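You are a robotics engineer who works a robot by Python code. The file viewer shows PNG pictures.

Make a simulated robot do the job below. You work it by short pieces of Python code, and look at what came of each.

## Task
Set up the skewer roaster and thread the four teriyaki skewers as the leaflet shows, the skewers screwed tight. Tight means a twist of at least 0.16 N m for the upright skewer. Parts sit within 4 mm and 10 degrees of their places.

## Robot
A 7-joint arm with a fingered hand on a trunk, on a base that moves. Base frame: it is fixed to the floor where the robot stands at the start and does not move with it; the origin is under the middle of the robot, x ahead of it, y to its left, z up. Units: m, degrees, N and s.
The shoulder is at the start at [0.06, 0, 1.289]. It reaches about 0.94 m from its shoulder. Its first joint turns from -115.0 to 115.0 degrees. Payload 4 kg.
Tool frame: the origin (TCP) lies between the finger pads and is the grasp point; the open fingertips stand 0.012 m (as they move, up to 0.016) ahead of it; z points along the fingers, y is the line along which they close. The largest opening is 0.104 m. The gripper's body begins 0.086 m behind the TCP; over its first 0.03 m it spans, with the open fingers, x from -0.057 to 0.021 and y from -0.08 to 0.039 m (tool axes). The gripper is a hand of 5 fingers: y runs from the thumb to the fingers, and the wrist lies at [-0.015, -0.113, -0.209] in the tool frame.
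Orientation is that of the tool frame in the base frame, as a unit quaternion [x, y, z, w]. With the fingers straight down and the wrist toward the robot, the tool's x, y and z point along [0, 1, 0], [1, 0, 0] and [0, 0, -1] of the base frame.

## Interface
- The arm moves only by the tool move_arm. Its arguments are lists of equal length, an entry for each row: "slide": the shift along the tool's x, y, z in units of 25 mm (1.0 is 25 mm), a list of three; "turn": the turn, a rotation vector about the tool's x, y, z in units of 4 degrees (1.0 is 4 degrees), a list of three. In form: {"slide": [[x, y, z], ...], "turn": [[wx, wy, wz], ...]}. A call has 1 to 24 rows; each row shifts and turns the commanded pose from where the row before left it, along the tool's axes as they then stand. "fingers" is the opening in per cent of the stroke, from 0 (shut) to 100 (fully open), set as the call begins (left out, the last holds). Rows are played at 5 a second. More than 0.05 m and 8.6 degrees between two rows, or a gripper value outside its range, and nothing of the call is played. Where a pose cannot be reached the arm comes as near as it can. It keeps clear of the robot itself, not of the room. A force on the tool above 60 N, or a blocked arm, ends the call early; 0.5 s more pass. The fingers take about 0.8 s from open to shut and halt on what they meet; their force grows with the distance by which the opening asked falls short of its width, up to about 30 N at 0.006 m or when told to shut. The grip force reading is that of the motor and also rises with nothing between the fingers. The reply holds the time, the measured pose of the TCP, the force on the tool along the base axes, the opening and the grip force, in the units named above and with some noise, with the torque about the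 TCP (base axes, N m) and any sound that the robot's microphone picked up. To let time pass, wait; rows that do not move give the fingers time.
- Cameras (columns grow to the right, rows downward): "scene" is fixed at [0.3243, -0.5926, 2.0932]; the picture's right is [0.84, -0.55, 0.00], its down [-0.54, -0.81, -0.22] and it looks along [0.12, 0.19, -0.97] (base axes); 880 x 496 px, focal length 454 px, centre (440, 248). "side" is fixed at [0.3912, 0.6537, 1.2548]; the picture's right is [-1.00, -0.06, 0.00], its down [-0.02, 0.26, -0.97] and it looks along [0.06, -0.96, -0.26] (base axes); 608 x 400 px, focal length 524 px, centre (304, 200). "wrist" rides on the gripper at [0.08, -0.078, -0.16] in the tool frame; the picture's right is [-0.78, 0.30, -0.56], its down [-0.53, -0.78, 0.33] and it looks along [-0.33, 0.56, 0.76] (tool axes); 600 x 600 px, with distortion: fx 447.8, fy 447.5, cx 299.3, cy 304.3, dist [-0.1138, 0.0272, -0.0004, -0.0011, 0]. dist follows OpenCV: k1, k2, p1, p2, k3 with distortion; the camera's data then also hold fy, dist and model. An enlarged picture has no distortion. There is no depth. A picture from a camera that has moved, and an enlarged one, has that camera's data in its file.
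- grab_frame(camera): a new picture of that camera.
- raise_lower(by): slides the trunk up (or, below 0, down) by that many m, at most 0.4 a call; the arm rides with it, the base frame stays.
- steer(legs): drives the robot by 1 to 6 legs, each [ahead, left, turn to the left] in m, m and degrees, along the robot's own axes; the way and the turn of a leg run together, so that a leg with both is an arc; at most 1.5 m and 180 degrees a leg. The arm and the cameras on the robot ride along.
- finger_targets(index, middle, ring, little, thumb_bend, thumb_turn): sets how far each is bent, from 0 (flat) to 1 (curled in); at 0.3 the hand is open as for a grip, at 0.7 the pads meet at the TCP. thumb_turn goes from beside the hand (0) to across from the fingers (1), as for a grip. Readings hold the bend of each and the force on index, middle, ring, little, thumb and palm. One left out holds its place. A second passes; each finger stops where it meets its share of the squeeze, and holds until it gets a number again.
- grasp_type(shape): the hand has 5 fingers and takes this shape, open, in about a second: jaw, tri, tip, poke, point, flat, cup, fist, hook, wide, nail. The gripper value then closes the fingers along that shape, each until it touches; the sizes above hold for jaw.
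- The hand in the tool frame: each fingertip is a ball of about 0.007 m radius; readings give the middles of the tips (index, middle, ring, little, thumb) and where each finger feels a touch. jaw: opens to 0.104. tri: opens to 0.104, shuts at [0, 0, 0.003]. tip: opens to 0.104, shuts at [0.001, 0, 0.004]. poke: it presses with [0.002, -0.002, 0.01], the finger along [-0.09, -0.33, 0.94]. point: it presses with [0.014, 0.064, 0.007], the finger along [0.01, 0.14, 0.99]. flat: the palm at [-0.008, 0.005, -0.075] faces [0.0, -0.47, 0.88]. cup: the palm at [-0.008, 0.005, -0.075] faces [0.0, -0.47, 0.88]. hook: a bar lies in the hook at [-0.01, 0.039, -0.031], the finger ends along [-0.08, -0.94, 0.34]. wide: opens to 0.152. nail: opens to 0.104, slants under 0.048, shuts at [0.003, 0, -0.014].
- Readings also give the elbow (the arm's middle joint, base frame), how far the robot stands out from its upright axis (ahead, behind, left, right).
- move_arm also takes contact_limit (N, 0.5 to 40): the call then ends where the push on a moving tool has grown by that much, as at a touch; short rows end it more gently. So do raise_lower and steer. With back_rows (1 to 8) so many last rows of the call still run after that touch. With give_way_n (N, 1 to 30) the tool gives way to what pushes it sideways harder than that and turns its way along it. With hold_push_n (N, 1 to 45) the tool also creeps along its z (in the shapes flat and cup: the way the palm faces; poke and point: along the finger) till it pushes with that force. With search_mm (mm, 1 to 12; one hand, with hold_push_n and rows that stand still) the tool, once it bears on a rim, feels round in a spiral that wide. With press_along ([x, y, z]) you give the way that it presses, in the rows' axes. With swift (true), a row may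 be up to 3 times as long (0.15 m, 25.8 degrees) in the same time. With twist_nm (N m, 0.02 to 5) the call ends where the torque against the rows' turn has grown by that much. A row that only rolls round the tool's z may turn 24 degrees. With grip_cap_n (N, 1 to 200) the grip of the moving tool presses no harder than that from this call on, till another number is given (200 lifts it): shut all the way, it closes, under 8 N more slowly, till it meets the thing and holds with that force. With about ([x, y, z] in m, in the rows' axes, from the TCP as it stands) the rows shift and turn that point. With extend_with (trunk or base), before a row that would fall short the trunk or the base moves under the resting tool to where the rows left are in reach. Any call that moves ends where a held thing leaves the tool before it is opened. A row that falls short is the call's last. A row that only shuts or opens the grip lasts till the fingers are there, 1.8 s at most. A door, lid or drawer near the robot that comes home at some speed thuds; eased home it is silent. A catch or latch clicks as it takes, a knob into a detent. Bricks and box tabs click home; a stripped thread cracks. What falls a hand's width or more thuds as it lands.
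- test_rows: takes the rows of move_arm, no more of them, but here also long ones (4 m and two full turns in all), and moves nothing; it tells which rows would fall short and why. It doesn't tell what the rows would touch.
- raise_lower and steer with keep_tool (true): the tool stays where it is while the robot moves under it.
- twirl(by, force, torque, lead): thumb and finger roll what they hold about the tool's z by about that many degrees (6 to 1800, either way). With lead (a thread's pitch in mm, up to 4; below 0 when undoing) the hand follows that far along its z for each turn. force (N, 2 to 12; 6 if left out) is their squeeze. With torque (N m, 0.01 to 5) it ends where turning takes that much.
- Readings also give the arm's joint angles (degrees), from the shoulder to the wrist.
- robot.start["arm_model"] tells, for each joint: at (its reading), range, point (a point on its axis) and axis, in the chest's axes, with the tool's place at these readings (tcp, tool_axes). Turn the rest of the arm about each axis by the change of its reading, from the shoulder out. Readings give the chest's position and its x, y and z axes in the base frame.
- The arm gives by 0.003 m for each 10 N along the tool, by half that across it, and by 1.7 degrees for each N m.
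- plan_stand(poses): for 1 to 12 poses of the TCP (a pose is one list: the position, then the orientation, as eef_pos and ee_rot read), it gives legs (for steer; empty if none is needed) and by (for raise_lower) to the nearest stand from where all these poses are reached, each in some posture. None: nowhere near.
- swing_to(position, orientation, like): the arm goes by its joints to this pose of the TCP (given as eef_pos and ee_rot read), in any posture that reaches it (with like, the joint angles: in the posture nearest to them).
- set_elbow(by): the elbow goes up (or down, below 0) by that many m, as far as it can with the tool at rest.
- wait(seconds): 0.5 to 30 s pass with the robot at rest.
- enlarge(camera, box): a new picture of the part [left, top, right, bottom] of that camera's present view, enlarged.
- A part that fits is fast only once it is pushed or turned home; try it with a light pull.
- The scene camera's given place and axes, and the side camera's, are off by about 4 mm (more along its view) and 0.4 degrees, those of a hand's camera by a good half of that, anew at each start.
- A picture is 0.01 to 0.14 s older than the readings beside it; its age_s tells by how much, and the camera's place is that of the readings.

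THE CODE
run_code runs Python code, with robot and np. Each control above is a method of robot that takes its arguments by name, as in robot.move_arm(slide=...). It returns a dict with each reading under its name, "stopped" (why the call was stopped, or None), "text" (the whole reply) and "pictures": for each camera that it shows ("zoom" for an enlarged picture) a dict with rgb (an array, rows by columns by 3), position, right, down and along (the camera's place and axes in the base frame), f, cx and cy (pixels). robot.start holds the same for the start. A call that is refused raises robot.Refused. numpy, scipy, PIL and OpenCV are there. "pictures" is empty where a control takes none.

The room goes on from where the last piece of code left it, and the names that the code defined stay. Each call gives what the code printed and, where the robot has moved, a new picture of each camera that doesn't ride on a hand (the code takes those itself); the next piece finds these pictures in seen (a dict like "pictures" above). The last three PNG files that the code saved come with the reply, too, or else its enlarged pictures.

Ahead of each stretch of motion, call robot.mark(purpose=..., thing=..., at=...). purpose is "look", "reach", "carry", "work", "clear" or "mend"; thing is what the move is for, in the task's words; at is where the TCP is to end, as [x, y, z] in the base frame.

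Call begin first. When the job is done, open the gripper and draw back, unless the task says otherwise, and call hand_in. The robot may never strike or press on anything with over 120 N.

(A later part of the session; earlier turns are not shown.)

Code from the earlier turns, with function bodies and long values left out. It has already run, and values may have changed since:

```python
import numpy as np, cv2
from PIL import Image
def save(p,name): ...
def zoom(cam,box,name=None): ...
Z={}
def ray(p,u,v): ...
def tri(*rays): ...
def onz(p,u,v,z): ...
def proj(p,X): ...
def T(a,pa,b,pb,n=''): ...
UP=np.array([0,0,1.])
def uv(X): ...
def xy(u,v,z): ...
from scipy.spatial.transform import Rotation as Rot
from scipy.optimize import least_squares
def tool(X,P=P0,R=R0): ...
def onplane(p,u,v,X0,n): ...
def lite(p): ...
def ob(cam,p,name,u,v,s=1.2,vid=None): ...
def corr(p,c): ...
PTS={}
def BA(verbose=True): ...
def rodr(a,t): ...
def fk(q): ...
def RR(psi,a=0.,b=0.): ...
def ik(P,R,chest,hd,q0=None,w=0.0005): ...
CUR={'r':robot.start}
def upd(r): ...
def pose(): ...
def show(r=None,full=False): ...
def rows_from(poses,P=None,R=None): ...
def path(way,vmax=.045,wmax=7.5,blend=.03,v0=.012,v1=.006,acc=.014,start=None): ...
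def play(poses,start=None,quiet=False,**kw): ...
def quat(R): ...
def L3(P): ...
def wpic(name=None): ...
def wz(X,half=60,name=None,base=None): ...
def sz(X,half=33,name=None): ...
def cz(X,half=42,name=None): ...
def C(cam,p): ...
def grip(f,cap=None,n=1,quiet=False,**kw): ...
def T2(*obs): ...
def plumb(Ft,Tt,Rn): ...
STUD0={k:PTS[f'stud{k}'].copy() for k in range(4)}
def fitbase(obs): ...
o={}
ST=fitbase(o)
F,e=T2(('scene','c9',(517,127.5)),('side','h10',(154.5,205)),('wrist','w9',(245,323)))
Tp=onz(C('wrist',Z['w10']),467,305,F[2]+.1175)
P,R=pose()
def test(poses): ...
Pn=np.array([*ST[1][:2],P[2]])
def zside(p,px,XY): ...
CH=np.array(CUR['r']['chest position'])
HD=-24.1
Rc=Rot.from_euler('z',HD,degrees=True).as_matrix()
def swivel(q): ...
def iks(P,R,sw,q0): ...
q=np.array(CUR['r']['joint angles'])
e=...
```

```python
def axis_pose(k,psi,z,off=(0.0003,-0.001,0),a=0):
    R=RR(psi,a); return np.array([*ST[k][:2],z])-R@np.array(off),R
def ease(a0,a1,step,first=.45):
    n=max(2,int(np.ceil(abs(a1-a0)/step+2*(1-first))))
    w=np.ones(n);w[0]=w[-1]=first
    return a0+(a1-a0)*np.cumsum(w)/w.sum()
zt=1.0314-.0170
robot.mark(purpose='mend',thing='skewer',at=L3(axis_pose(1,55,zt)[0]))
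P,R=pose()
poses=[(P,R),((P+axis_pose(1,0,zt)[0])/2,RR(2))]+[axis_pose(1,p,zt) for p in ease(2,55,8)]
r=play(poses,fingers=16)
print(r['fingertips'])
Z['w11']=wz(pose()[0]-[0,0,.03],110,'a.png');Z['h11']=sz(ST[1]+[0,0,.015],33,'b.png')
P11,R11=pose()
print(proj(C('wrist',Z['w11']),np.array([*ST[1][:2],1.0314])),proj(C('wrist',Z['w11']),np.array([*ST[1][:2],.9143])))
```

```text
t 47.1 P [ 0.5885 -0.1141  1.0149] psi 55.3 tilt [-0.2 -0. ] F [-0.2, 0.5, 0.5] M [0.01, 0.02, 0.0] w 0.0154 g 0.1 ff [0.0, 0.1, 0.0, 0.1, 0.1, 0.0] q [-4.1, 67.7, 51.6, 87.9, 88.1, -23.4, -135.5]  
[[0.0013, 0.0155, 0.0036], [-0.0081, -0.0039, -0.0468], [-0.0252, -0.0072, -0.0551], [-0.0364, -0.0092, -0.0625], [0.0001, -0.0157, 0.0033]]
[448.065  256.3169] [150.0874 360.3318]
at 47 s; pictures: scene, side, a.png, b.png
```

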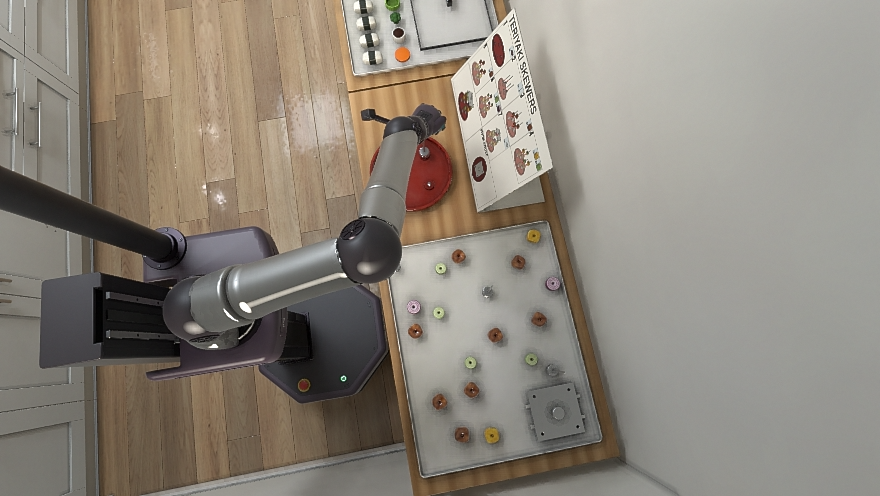

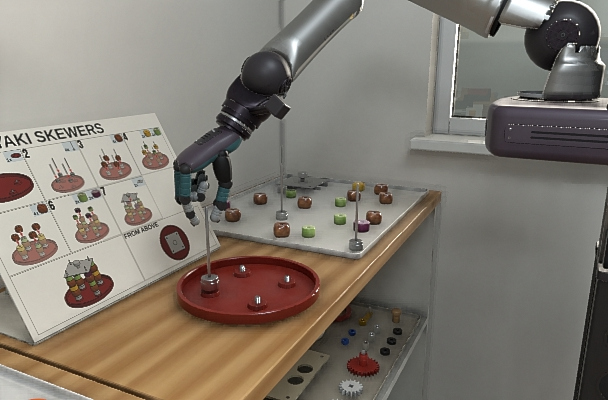

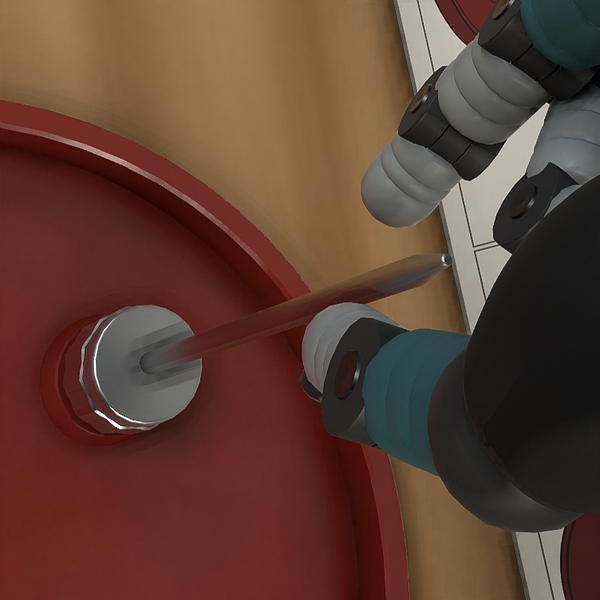

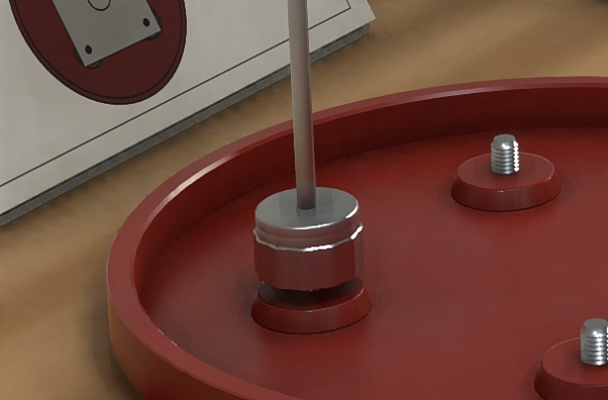

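```python
Tp=onz(C('wrist',Z['w11']),446,261,1.0316);F=onz(C('wrist',Z['w11']),147,363,.9143);print(uv(Tp-ST[1]),uv(F-ST[1]),tool(Tp,P11,R11))
ST[1][:2]=(Tp[:2]*.7+F[:2]*.3)
robot.mark(purpose='work',thing='skewer',at=L3(axis_pose(1,-60,zt)[0]))
r=play([axis_pose(1,55,zt)]*2,fingers=8,quiet=True)
r=grip(0,cap=6); print(r['fingertips'])
Z['h12']=sz(ST[1]+[0,0,.015],33,'a.png')
```

```text
[-0.0007 -0.0007  0.1303] [-0.0008 -0.0005  0.013 ] [-0.0002 -0.0039 -0.0167]
t 49.3 P [ 0.5859 -0.1156  1.0148] psi 54.7 tilt [0. 0.] F [-0.6, 0.5, -0.3] M [0.02, -0.02, 0.03] w 0.0002 g 2.8 ff [4.7, 0.0, 0.0, 0.1, 4.3, 0.0] q [-4.0, 67.3, 51.2, 88.5, 86.9, -23.2, -133.6]  
   > mean force: [-0.3, 0.25, 0.25]
   > touch: [[0.0004, 0.0018, 0.0049], -, -, -, [-0.001, -0.0023, 0.0027]]
[[0.0014, 0.0076, 0.0044], [-0.0078, -0.003, -0.053], [-0.0253, -0.0065, -0.0599], [-0.0359, -0.0075, -0.0663], [-0.0002, -0.0077, 0.0033]]
at 49 s; pictures: scene, side, a.png
```

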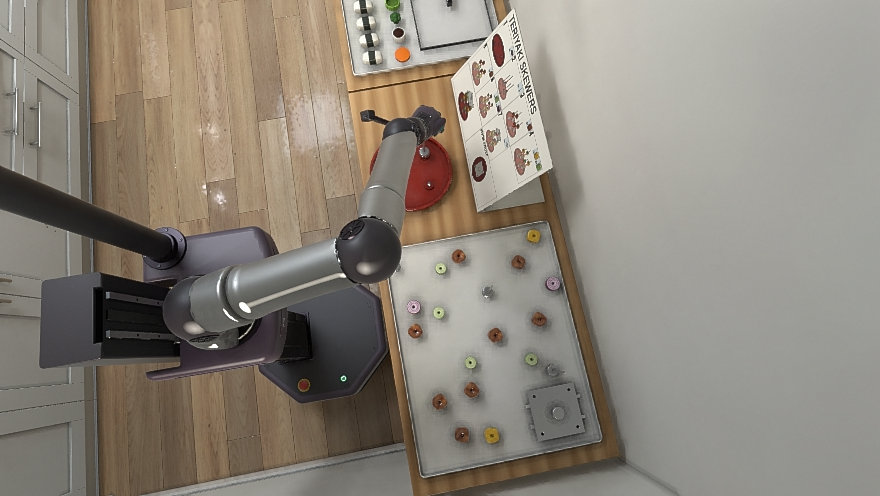

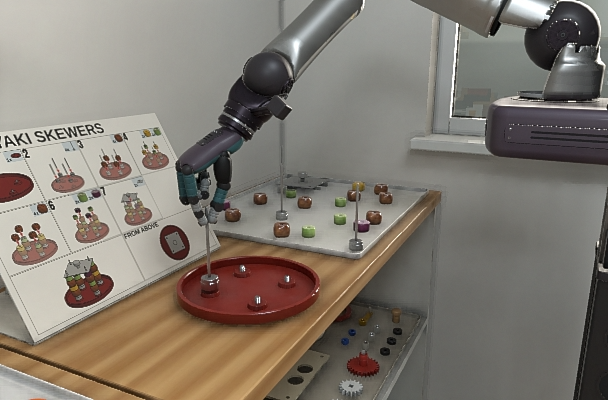

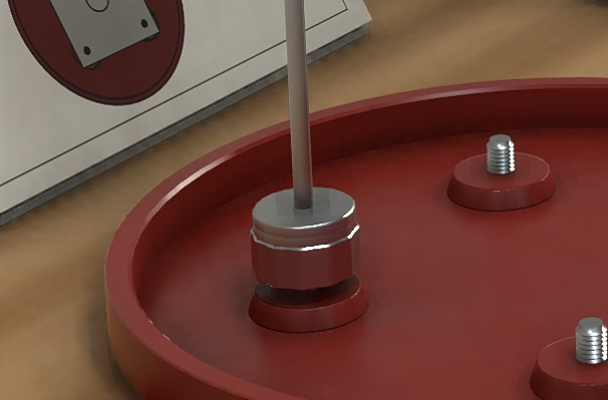

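```python
BX=[165,252,266,318]
A0=zoom('side',BX)
Wa=wz(np.array([*ST[1][:2],.9143]),45)
ps=ease(55,-50,8)
r=play([axis_pose(1,p,zt-.0007*(55-p)/105) for p in ps]); print(r['fingertips'])
A1=zoom('side',BX)
Wb=wz(np.array([*ST[1][:2],.9143]),45)
def big(p,box,s=4): return cv2.resize(p['rgb'][box[1]:box[3],box[0]:box[2]],None,fx=s,fy=s,interpolation=cv2.INTER_CUBIC)
Image.fromarray(np.hstack([big(A0,(190,130,350,320)),big(A1,(190,130,350,320))])).save('a.png')
Image.fromarray(np.hstack([Wa['rgb'],Wb['rgb']])).save('b.png')
```

```text
t 52.9 P [ 0.5838 -0.1186  1.0123] psi -50.2 tilt [-0.1 -0. ] F [-2.2, 0.3, 2.9] M [-0.02, 0.0, 0.03] w 0.0007 g 5.7 ff [5.7, 0.0, 0.0, 0.1, 7.0, 0.1] q [-30.9, 75.0, 47.0, 60.7, 98.7, -87.7, -46.1]  
   > touch: [[0.0016, 0.0022, 0.004], -, -, -, [0.003, -0.0026, 0.0026]]
[[0.0005, 0.0073, 0.0045], [-0.0083, -0.0018, -0.0568], [-0.0249, -0.0044, -0.0651], [-0.0368, -0.0051, -0.07], [-0.0011, -0.008, 0.0029]]
at 53 s; pictures: scene, side, a.png, b.png
```

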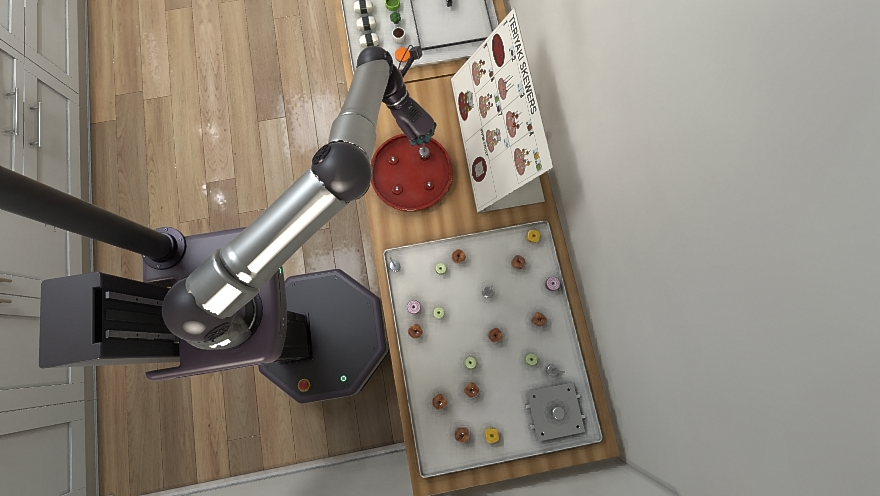

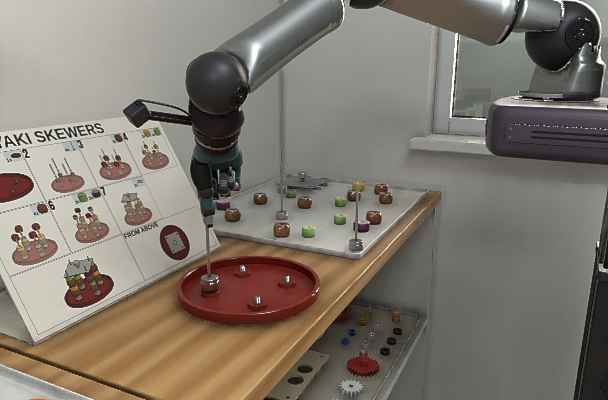

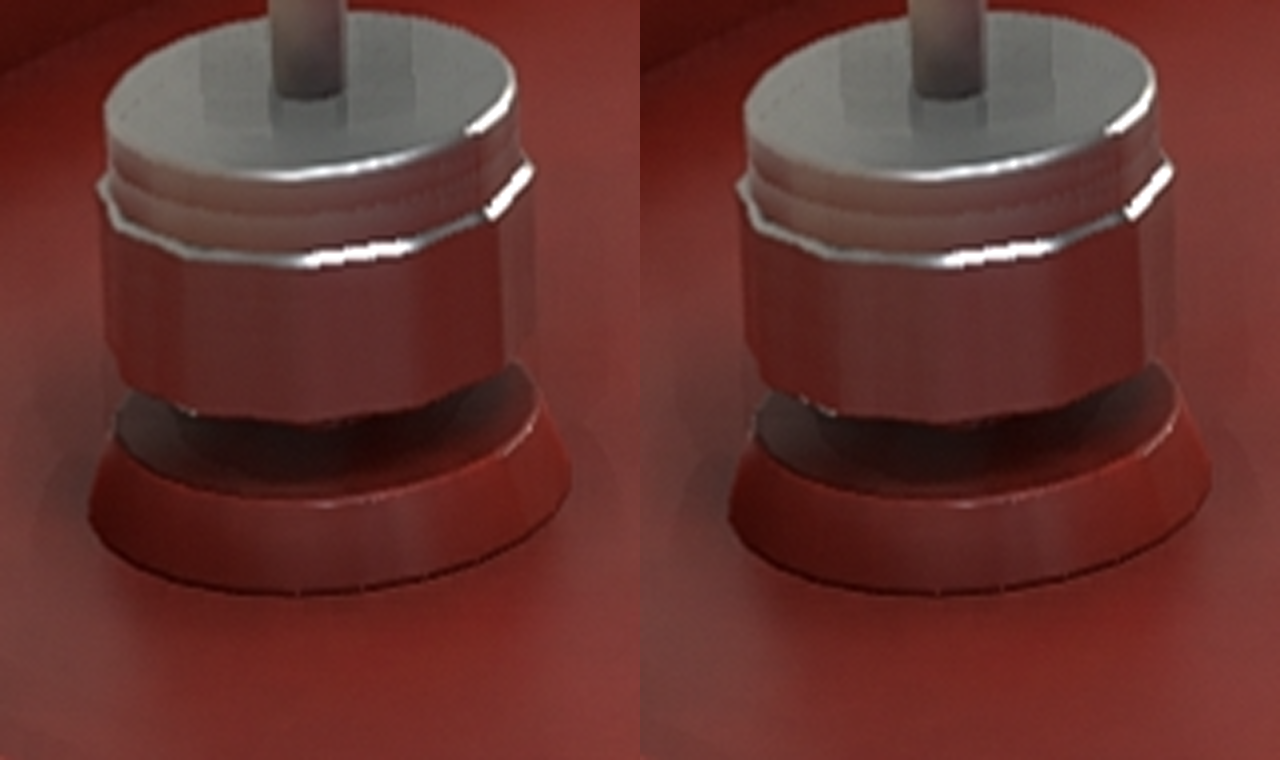

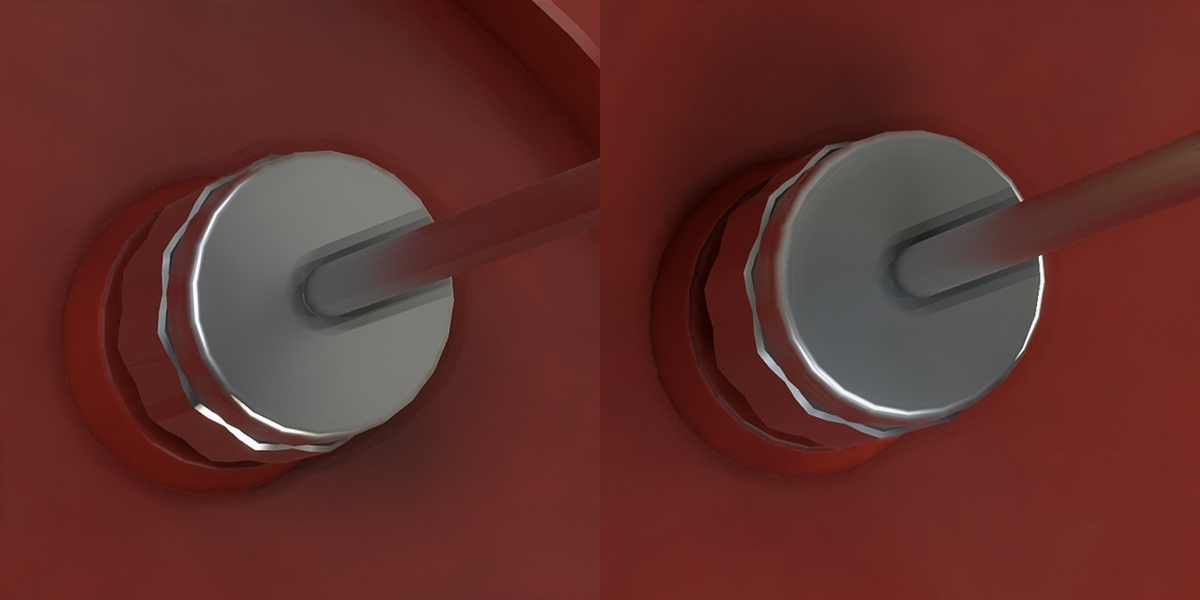

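```python
q=np.array(CUR['r']['joint angles']);print(swivel(q))
for k in (1,3):
  for sw in (45,25,5):
    print('stud',k,'sw',sw)
    Pq=np.array([*ST[k][:2],.908])
    q0,_=iks(Pq,RR(-30,25),sw,q);res={}
    for sgn,lim in((1,181),(-1,91)):
        qq=q0
        for ps in range(0,lim,10):
            qq,e=iks(Pq,RR(-30+sgn*ps,25),sw,qq);res[-30+sgn*ps]=(qq,e)
    for ps in range(-110,131,20): print(ps,np.round(res[ps][0]),round(res[ps][1],2))
```

```text
45.27998864358093
stud 1 sw 45
-110 [ -50.  102.   44.   12.  106. -103.   -1.] 0.0
-90 [-41.  92.  42.  44.  98. -91.   1.] 0.0
-70 [-35.  86.  42.  62.  86. -82.  -2.] 0.0
-50 [-29.  83.  42.  76.  72. -72.  -7.] 0.0
-30 [-22.  81.  41.  86.  57. -61. -13.] 0.0
-10 [-14.  80.  41.  91.  42. -48. -22.] 0.0
10 [ -7.  80.  41.  91.  30. -32. -32.] 0.0
30 [ -3.  81.  41.  85.  24. -12. -45.] 0.0
50 [ -3.  83.  42.  76.   3.  10. -41.] 0.0
70 [ -6.  87.  42.  62.   3.  33. -55.] 0.0
90 [-12.  92.  42.  43.  -0.  57. -66.] 0.0
110 [-26. 103.  44.  10.  -5.  86. -78.] 0.0
130 [ -32.  105.  262.   -0. -228.   99.  -91.] 0.28
stud 1 sw 25
-110 [ -51.  101.   24.   12.  126. -101.   -2.] 0.0
-90 [-47.  88.  24.  44. 117. -84.  -1.] 0.0
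-70 [-44.  81.  24.  62. 103. -71.  -3.] 0.0
-50 [-39.  76.  24.  76.  87. -60.  -5.] 0.0
-30 [-33.  73.  24.  86.  67. -49.  -6.] 0.0
-10 [-27.  72.  24.  91.  45. -39.  -7.] 0.0
10 [-20.  72.  24.  91.  20. -26.  -5.] 0.0
30 [-15.  73.  24.  85. -28. -12.  23.] 0.0
50 [ -13.   76.   24.   76. -118.  -18.   95.] 0.0
70 [ -14.   81.   24.   62. -146.  -37.  108.] 0.0
90 [ -19.   88.   24.   43. -157.  -58.  106.] 0.0
110 [ -27.  102.   24.   10. -165.  -87.  101.] 0.0
130 [ -32.  105. -146.   -0.    1.  -99.   89.] 0.28
stud 1 sw 5
-110 [ -54.  100.    5.   12.  145. -100.   -3.] 0.0
-90 [-54.  86.   5.  44. 136. -78.  -6.] 0.0
-70 [-54.  78.   5.  62. 122. -62.  -8.] 0.0
-50 [-52.  73.   5.  76. 104. -48.  -6.] 0.0
-30 [-47.  70.   5.  86.  78. -37.   0.] 0.0
-10 [-41.  68.   5.  91.  44. -28.  12.] 0.0
10 [-34.  68.   5.  91.   3. -23.  30.] 0.0
30 [-29.  70.   5.  85. -49. -21.  60.] 0.0
50 [-25.  73.   5.  76. -94. -29.  87.] 0.0
70 [ -24.   78.    5.   62. -120.  -44.   97.] 0.0
90 [ -26.   86.    5.   43. -135.  -63.   99.] 0.0
110 [ -29.  102.    5.   10. -145.  -87.   99.] 0.0
130 [ -32.  105. -165.   -0.   19.  -99.   89.] 0.28
stud 3 sw 45
-110 [-33.  85.  42.  69. 111. -92.  29.] 0.0
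-90 [-31.  82.  42.  81.  98. -87.  24.] 0.0
-70 [-29.  79.  41.  92.  83. -82.  19.] 0.0
-50 [-24.  78.  40. 102.  66. -77.  13.] 0.0
-30 [-17.  77.  39. 110.  48. -71.   5.] 0.0
-10 [ -8.  77.  38. 114.  29. -61.  -6.] 0.0
10 [  2.  77.  38. 114.  13. -45. -17.] 0.0
30 [  8.  77.  39. 110.  -2. -25. -26.] 0.0
50 [ 10.  78.  40. 102. -53.  -5.   9.] 0.0
70 [  9.  80.  41.  91.   9.  19. -68.] 0.0
90 [  4.  82.  42.  79.  -1.  39. -71.] 0.0
110 [ -3.  85.  42.  67.  -7.  57. -79.] 0.0
130 [-10.  88.  42.  56. -13.  73. -88.] 0.0
stud 3 sw 25
-110 [-42.  79.  24.  69. 127. -82.  24.] 0.0
-90 [-42.  75.  24.  81. 114. -74.  20.] 0.0
-70 [-41.  72.  24.  92.  97. -67.  18.] 0.0
-50 [-38.  70.  24. 102.  77. -62.  18.] 0.0
-30 [-31.  69.  23. 110.  54. -58.  16.] 0.0
-10 [-23.  68.  23. 114.  30. -52.  12.] 0.0
10 [-13.  68.  23. 114.   6. -42.   7.] 0.0
30 [ -6.  69.  23. 110. -22. -29.  10.] 0.0
50 [ -3.  70.  24. 102. -73. -19.  42.] 0.0
70 [  -4.   72.   24.   91. -127.  -27.   80.] 0.0
90 [  -7.   75.   24.   80. -151.  -42.   90.] 0.0
110 [ -12.   79.   24.   67. -163.  -58.   88.] 0.0
130 [ -18.   83.   24.   56. -172.  -73.   82.] 0.0
stud 3 sw 5
-110 [-53.  76.   5.  69. 146. -74.  16.] 0.0
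-90 [-56.  71.   5.  81. 132. -64.  13.] 0.0
-70 [-56.  68.   5.  92. 113. -54.  14.] 0.0
-50 [-54.  66.   5. 102.  88. -46.  20.] 0.0
-30 [-49.  65.   5. 110.  58. -44.  28.] 0.0
-10 [-41.  64.   5. 114.  28. -44.  31.] 0.0
10 [-31.  64.   5. 114.  -2. -42.  32.] 0.0
30 [-24.  65.   5. 110. -34. -36.  37.] 0.0
50 [-19.  66.   5. 102. -70. -34.  53.] 0.0
70 [ -18.   68.    5.   91. -104.  -40.   69.] 0.0
90 [ -20.   72.    5.   80. -126.  -51.   77.] 0.0
110 [ -23.   76.    5.   67. -141.  -63.   77.] 0.0
130 [ -27.   81.    5.   56. -152.  -76.   73.] 0.0
at 53 s; pictures: none, as the robot has not moved
```

```python
P,R=pose()
robot.mark(purpose='reach',thing='skewer',at=L3([*ST[1][:2],.912]))
Pn=np.array([*ST[1][:2],1.012])
r=play([(P,R)]+path([(Pn,RR(10,25))],wmax=8,v0=.02,v1=.02),fingers=45)
r=upd(robot.grasp_type(shape='tri')); print(r['text'])
Z['h13']=sz(pose()[0]+[0,0,.03],70,'a.png');wpic('b.png')
```

```text
t 56.8 P [ 0.5861 -0.117   1.0126] psi 10.4 tilt [ 0.2 25. ] F [-0.4, -0.7, -0.4] M [0.02, 0.01, 0.03] w 0.0463 g 0.0 ff [0.0, 0.0, 0.1, 0.1, 0.0, 0.0] q [-3.6, 66.6, 48.3, 97.2, 49.3, -30.8, -46.6]  
time_s: 57.7
eef_pos: [0.5861, -0.1171, 1.0125]
ee_rot: [0.767, 0.603, 0.169, -0.135]
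ft_force: [0.1, 0.4, 0.1]
moment: [0.01, 0.0, -0.01]
width: 0.0952
gripper_force: 0.0
shape: tri
bend: [0.31, 0.34, 0.95, 0.96, 0.34, 0.97]
finger forces: [0.0, 0.1, 0.0, 0.1, 0.0, 0.0]
fingertips: [[0.0085, 0.0568, 0.0037], [-0.0089, 0.055, 0.004], [-0.0251, -0.0069, -0.0564], [-0.0357, -0.0089, -0.0625], [0.0005, -0.0586, 0.0018]]
joint angles: [-3.6, 66.7, 48.3, 97.2, 49.3, -30.9, -46.5]
elbow: [0.3086, -0.4125, 1.432]
trunk travel left (down, up): [-0.869, 0.121]
robot x, y, heading: [-0.0429, -0.2768, -24.1]
stands out: [0.59, 0.276, 0.434, 0.276]
chest position: [-0.0428, -0.2752, 1.2888]
chest axes: [[0.9122, -0.4097, -0.0018], [0.4097, 0.9122, -0.0014], [0.0022, 0.0005, 1.0]]
at 58 s; pictures: scene, side, a.png, b.png
```

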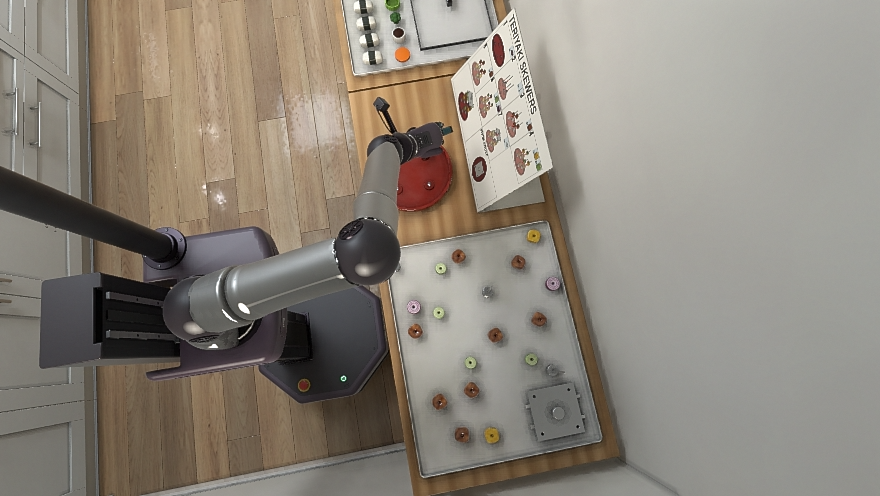

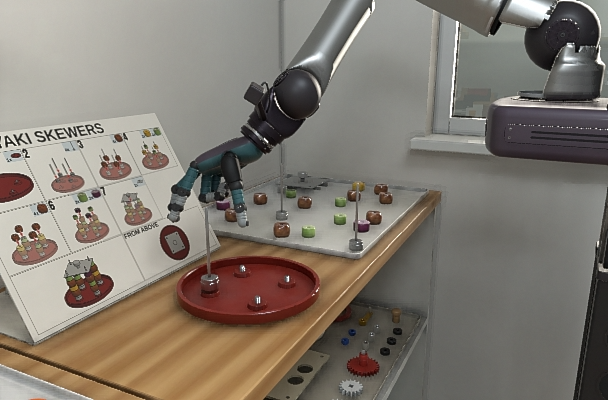

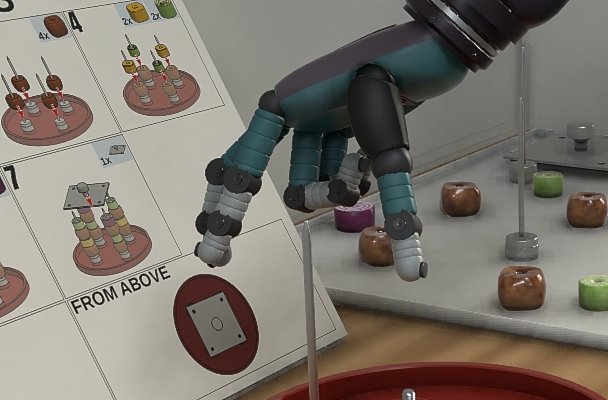

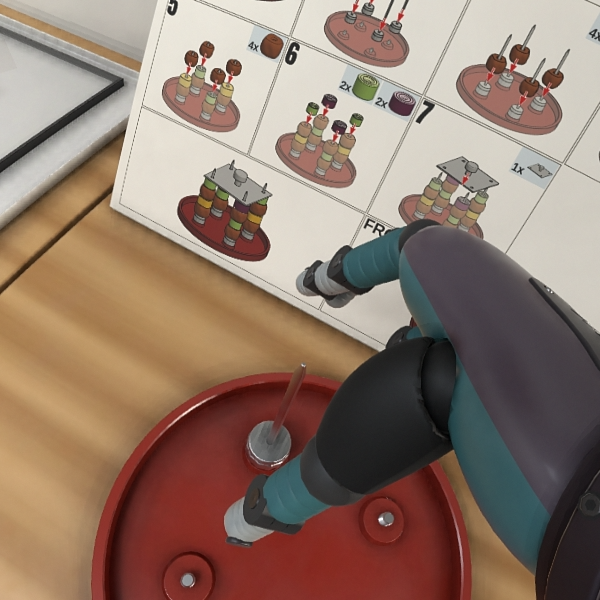

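```python
def foot_pose(XY,zb,psi,a=25,off=(0.0015,0.001),h=.0125):
    Rv=RR(psi); return np.array([XY[0],XY[1],zb+h])-Rv[:,0]*off[0]-Rv[:,1]*off[1],RR(psi,a)
ZB=.8973
Pn,Rn=foot_pose(ST[1],ZB,76)
poses=path([(Pn,Rn)],wmax=7.5,v0=.02,v1=.006)
print(test(poses)[:200])
robot.mark(purpose='reach',thing='skewer',at=L3(Pn))
r=play(poses,fingers=42); print(r['fingertips'],uv(pose()[0]-Pn))
Z['h13']=sz(pose()[0]+[0,0,.06],70,'a.png');Z['w13']=wz(pose()[0]+[0,0,.0],110,'b.png');wpic('c.png')
print(proj(C('wrist',Z['w13']),np.array([*ST[1][:2],ZB+.017])))
```

```text
every row is in reach
fingertips at the last pose, as now bent (base frame): [[0.613, -0.069, 0.909], [0.628, -0.074, 0.902], [0.619, -0.151, 0.95], [0.627, -0.16, 0.951], [0.549, -0.164, 0.909]]
t 60.6 P [ 0.585  -0.1155  0.9086] psi 76.3 tilt [-0. 25.] F [-0.6, -1.0, -0.5] M [0.0, -0.01, 0.0] w 0.0439 g 0.1 ff [0.0, 0.0, 0.0, 0.1, 0.0, 0.0] q [-14.8, 83.3, 26.0, 56.2, 27.0, 42.9, -70.5]  
[[0.0082, 0.0288, 0.0042], [-0.0087, 0.029, 0.0041], [-0.0252, -0.007, -0.0549], [-0.0367, -0.008, -0.0621], [-0.0002, -0.0302, 0.0031]] [-0.0017  0.0019 -0.0012]
[308.522  286.0806]
at 61 s; pictures: scene, side, a.png, b.png, c.png
```

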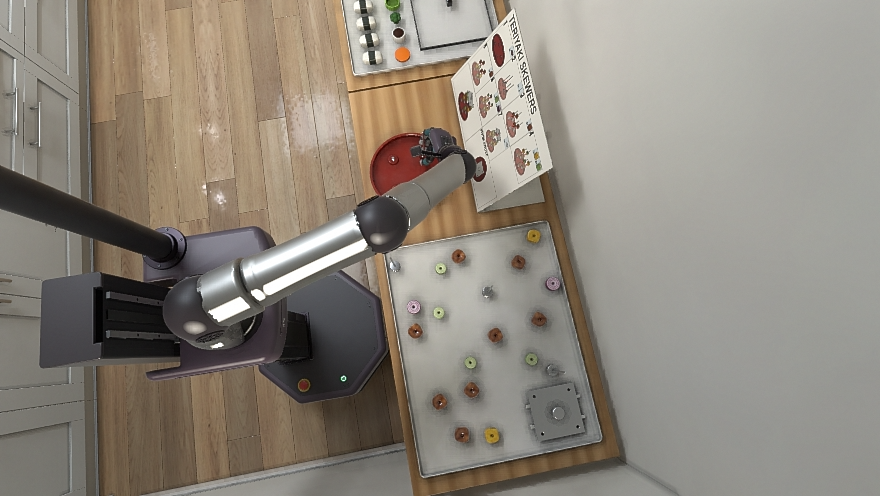

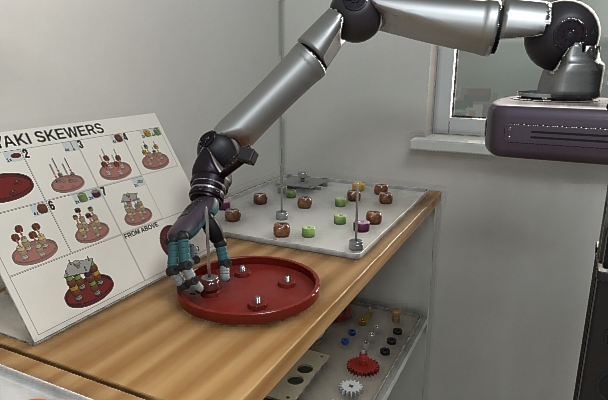

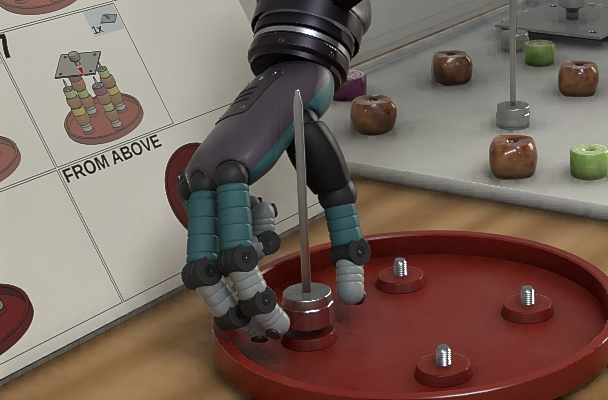

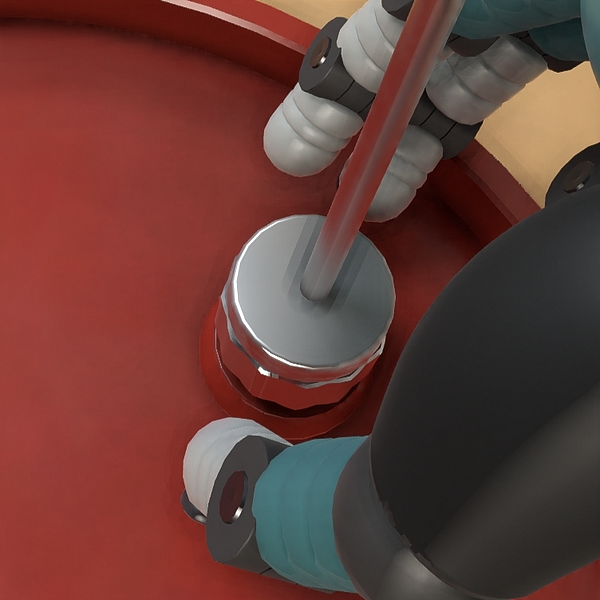

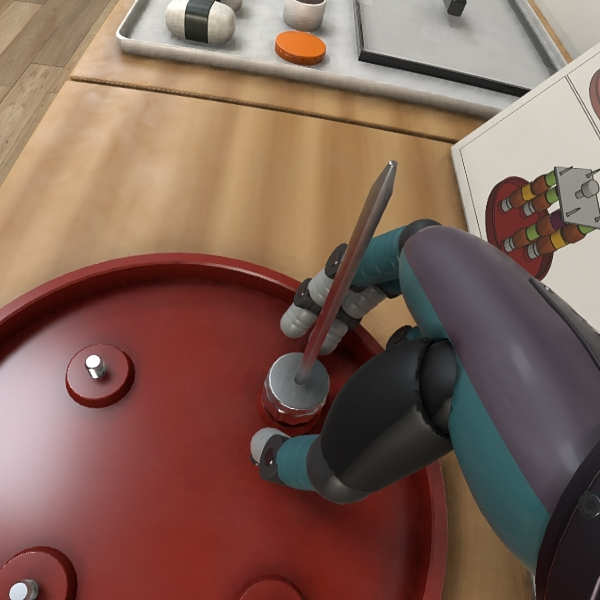

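```python
print(CUR['r']['chest position'],CUR['r']['chest axes'][2])
F=onz(C('wrist',Z['w13']),314,290.5,ZB+.017);print(uv(F-ST[1]))
XY=(F[:2]*.6+ST[1][:2]*.4)
robot.mark(purpose='work',thing='skewer',at=L3(foot_pose(XY,ZB,-60)[0]))
r=play([foot_pose(XY,ZB,76)],fingers=33,quiet=True)
r=grip(0,cap=15); print(r['fingertips'])
Wa=wz(np.array([*XY,.9143]),90);Pa,Ra=pose()
ps=ease(76,1,7.5)
r=play([foot_pose(XY,ZB-.0005*(76-p)/75,p) for p in ps],twist_nm=.2); print(r['fingertips'],r['chest position'],r['chest axes'][2],uv(pose()[0]-foot_pose(XY,ZB-.0005,1)[0]))
A1=zoom('side',BX,'a.png')
Wb=wz(np.array([*XY,.9143]),90)
Image.fromarray(np.hstack([Wa['rgb'],Wb['rgb']])).save('b.png')
```

```text
[-0.0423, -0.2751, 1.2893] [0.0026, 0.0006, 1.0]
[ 0.0009 -0.0006  0.013 ]
t 62.7 P [ 0.5879 -0.1207  0.9114] psi 75.7 tilt [ 0.1 25.2] F [0.4, -0.3, 0.0] M [0.01, 0.0, -0.06] w 0.022 g 15.3 ff [6.2, 6.3, 0.0, 0.0, 12.5, 0.0] q [-14.4, 83.0, 25.9, 56.4, 27.1, 42.7, -70.3]  
   > mean force: [0.54, -0.1, 0.16]
   > touch: [[0.007, 0.0126, 0.004], [-0.0058, 0.0139, 0.0039], -, -, [0.001, -0.0114, 0.0025]]
[[0.0082, 0.0176, 0.0044], [-0.0082, 0.017, 0.003], [-0.0242, -0.0072, -0.0582], [-0.0355, -0.0076, -0.0639], [0.0014, -0.0163, 0.0015]]
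t 65.5 P [ 0.5837 -0.1192  0.9097] psi 1.1 tilt [-0.5 25. ] F [3.6, -0.4, 4.3] M [-0.02, -0.07, 0.03] w 0.0204 g 14.9 ff [9.0, 7.3, 0.0, 0.1, 12.3, 0.1] q [1.4, 94.3, 60.5, 91.5, 31.3, -50.7, -48.9]  
   > touch: [[0.0071, 0.0139, 0.004], [-0.0072, 0.0135, 0.0043], -, -, [-0.0001, -0.0115, 0.0031]]
[[0.0082, 0.0176, 0.0044], [-0.0088, 0.0177, 0.0043], [-0.0253, -0.005, -0.0658], [-0.0375, -0.0051, -0.0694], [0.0014, -0.0163, 0.0015]] [-0.0423, -0.2759, 1.291] [0.0022, 0.0005, 1.0] [ 0.0002 -0.0014  0.0004]
at 66 s; pictures: scene, side, a.png, b.png
```

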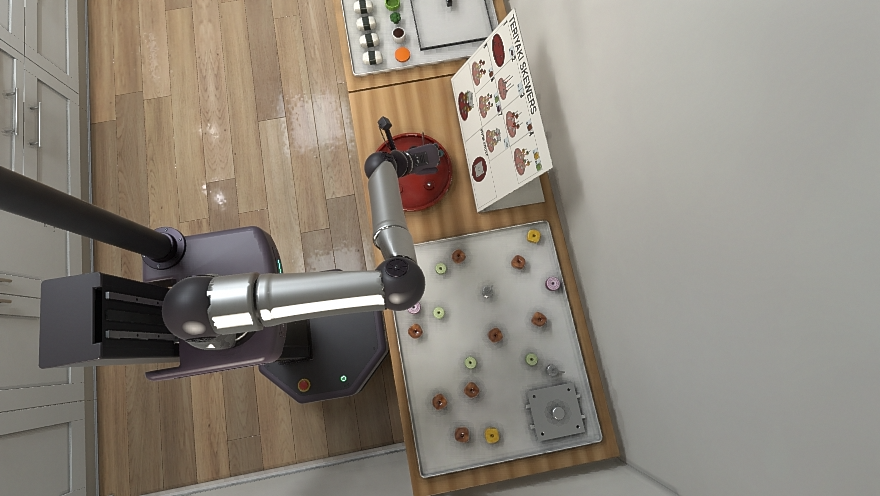

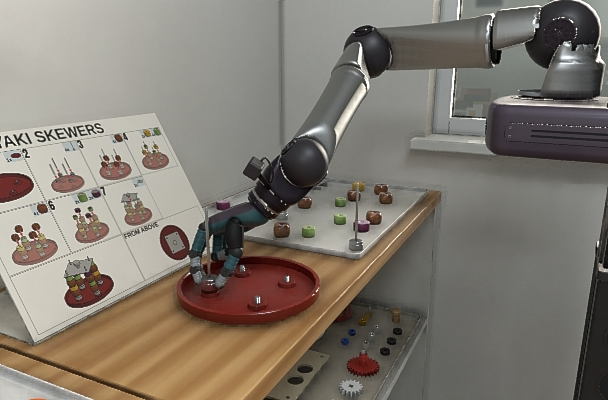

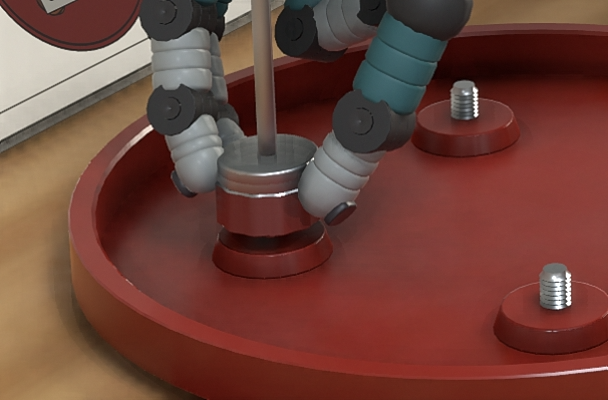

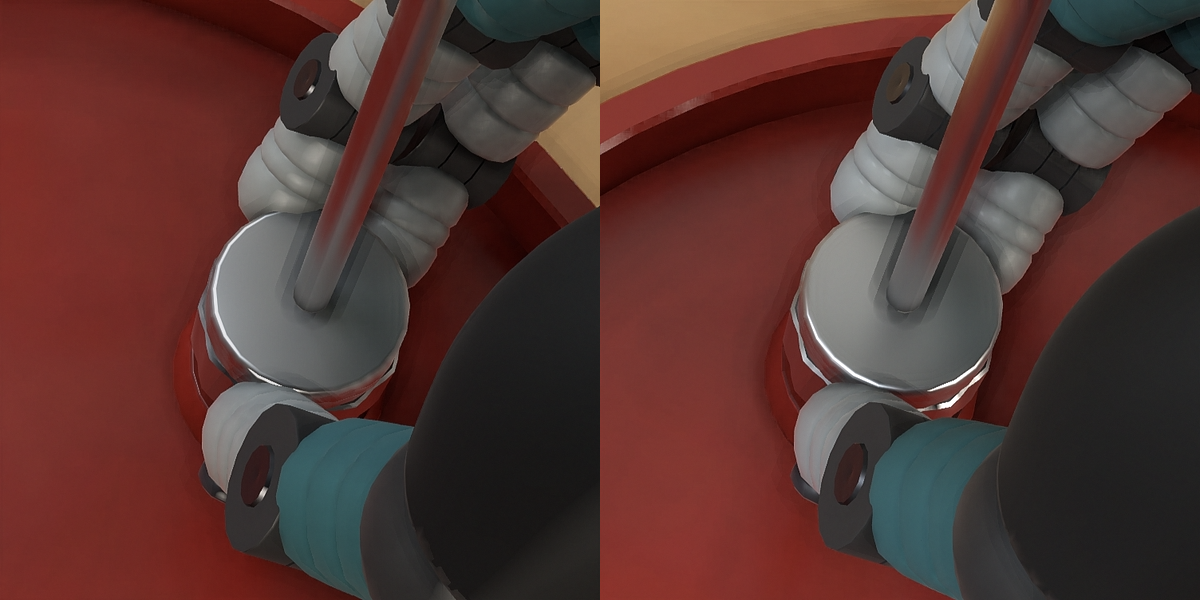

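```python
CMD=list(foot_pose(XY,ZB-.0005,1))
def play(poses,quiet=False,**kw):
    global CMD
    for i in range(0,len(poses),24):
        ch=poses[i:i+24]
        sl,tu=rows_from(ch,*CMD)
        r=upd(robot.move_arm(slide=sl,turn=tu,**kw))
        if r['stopped']:
            CMD=list(pose()); break
        CMD=[np.array(ch[-1][0]),np.array(ch[-1][1])]
    if not quiet: show(r); err()
    return r
def err():
    P,R=pose(); print('   err uvz mm',np.round(uv(P-CMD[0])*1000,1),'rot',np.round(np.degrees(Rot.from_matrix(R@CMD[1].T).as_rotvec()),2))
_path=path
def path(way,**kw):
    kw.setdefault('start',tuple(CMD)); return _path(way,**kw)
def test(poses):
    sl,tu=rows_from(poses[:24],*pose()); return robot.test_rows(slide=sl,turn=tu)['text'].split('\n')[0]
zb=ZB-.0005
ps=ease(1,-84,8)
poses=[foot_pose(XY,zb-.0003*(1-p)/85,p) for p in ps];print(test(poses))
r=play(poses,twist_nm=.2); zb-=.0003
A2=zoom('side',BX,'a.png')
r=grip(36);err()
A3=zoom('side',BX,'b.png')
print(test([foot_pose(XY,zb,p) for p in ease(-84,76,8)]), swivel(np.array(r['joint angles'])),r['elbow'])
```

```text
every row is in reach
t 68.6 P [ 0.5841 -0.116   0.9111] psi -84.2 tilt [-0.  25.4] F [3.1, 1.3, 5.4] M [-0.11, 0.02, 0.06] w 0.0204 g 15.1 ff [8.3, 6.6, 0.0, 0.1, 14.7, 0.0] q [-30.5, 106.2, 82.4, 50.0, 52.7, -106.7, -4.8]  
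   > touch: [[0.0075, 0.0129, 0.0038], [-0.0062, 0.0127, 0.0068], -, -, [0.0021, -0.0133, 0.0033]]
   err uvz mm [-0.1 -0.7  2.1] rot [-0.16 -0.37 -0.22]
t 70.9 P [ 0.5839 -0.1157  0.911 ] psi -84.2 tilt [ 0. 25.] F [1.0, -0.3, -0.7] M [-0.02, 0.0, 0.02] w 0.0384 g 0.1 ff [0.0, 0.1, 0.1, 0.1, 0.0, 0.0] q [-30.6, 106.1, 82.5, 49.8, 52.9, -106.6, -5.0]  
   > mean force: [0.6, -0.3, 0.5]
   err uvz mm [-0.4 -0.5  2. ] rot [ 0.01 -0.03 -0.18]
every row is in reach 90.16870493672091 [0.3437, -0.2648, 1.1931]
at 71 s; pictures: scene, side, a.png, b.png
```

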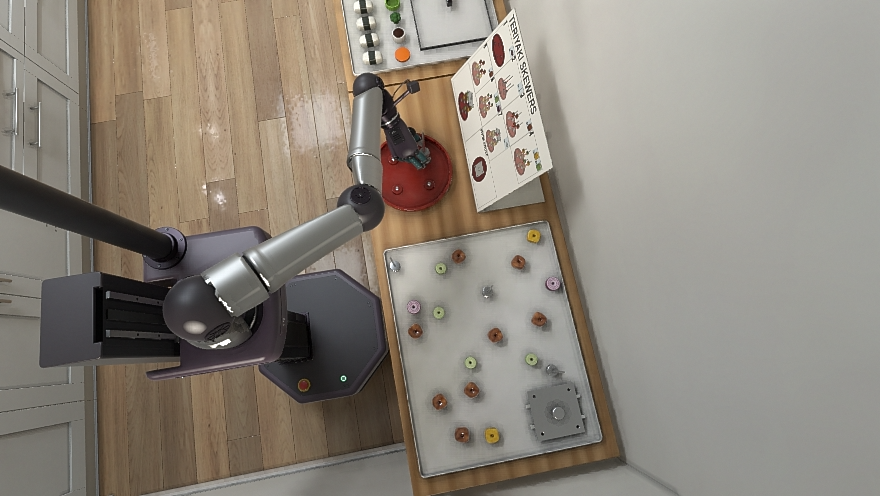

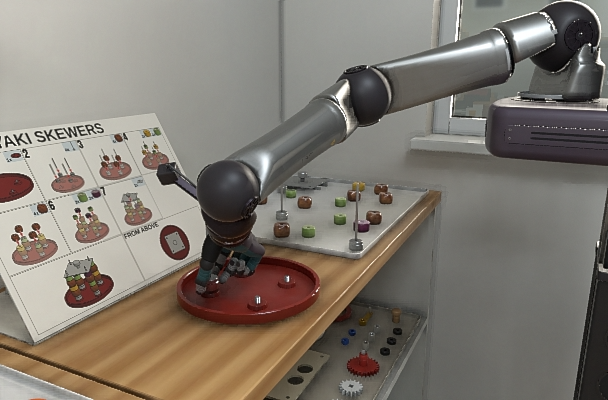

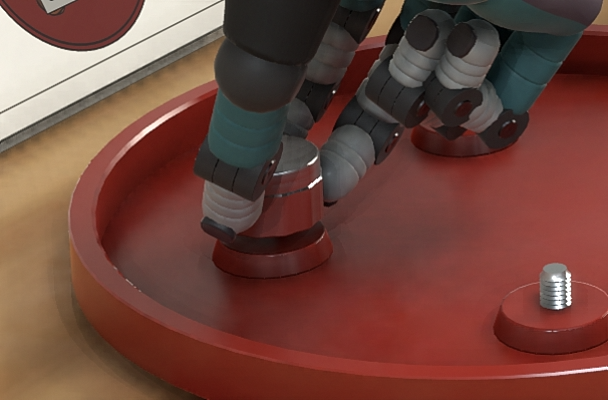

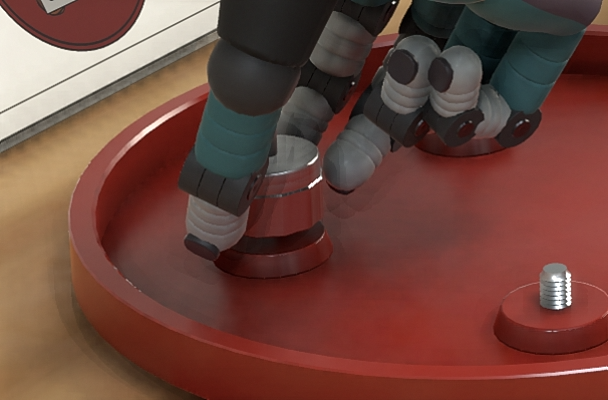

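```python
robot.mark(purpose='work',thing='skewer',at=L3(foot_pose(XY,zb,76)[0]))
r=upd(robot.set_elbow(by=0.14)); show(r); print(r['elbow'],swivel(np.array(r['joint angles'])));err()
poses=[foot_pose(XY,zb-.001,p) for p in ease(-84,76,8.2)];print(len(poses),test(poses))
r=play(poses);print(r['elbow'],swivel(np.array(r['joint angles'])))
Z['h14']=sz(np.array([*XY,.9686]),70,'a.png')
TB=[175,170,276,236]
Z['h14t']=zoom('side',TB,'b.png')
print(Z['h13']['cx'],Z['h13']['cy'],Z['h14']['cx'],Z['h14']['cy'])
print(zside(Z['h13'],(296.5,90),ST[1]))
```

```text
t 72.8 P [ 0.5839 -0.1159  0.9109] psi -84.1 tilt [-0.1 25.2] F [-0.5, 0.3, -0.1] M [0.02, 0.0, 0.01] w 0.0381 g 0.1 ff [0.0, 0.1, 0.0, 0.1, 0.1, 0.1] q [-42.6, 90.8, 34.8, 46.9, 101.1, -84.3, -0.2]  
[0.3411, -0.1904, 1.3081] 37.3450167922124
   err uvz mm [-0.3 -0.7  1.9] rot [-0.14 -0.12 -0.09]
21 every row is in reach
t 77.6 P [ 0.5851 -0.1191  0.9079] psi 75.9 tilt [-0.4 24.8] F [-0.8, 0.4, 0.2] M [0.0, 0.0, -0.01] w 0.0381 g 0.1 ff [0.1, 0.0, 0.0, 0.0, 0.0, 0.1] q [-1.9, 98.4, 60.5, 54.5, -27.6, 41.8, -46.0]  
   err uvz mm [-0.7 -0.9 -0.1] rot [ 0.17 -0.37 -0.14]
[0.3293, -0.4328, 1.2611] 66.91590741258611
576.6 71.5 578.3 74.3
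1.0316713280736647
at 78 s; pictures: scene, side, a.png, b.png
```

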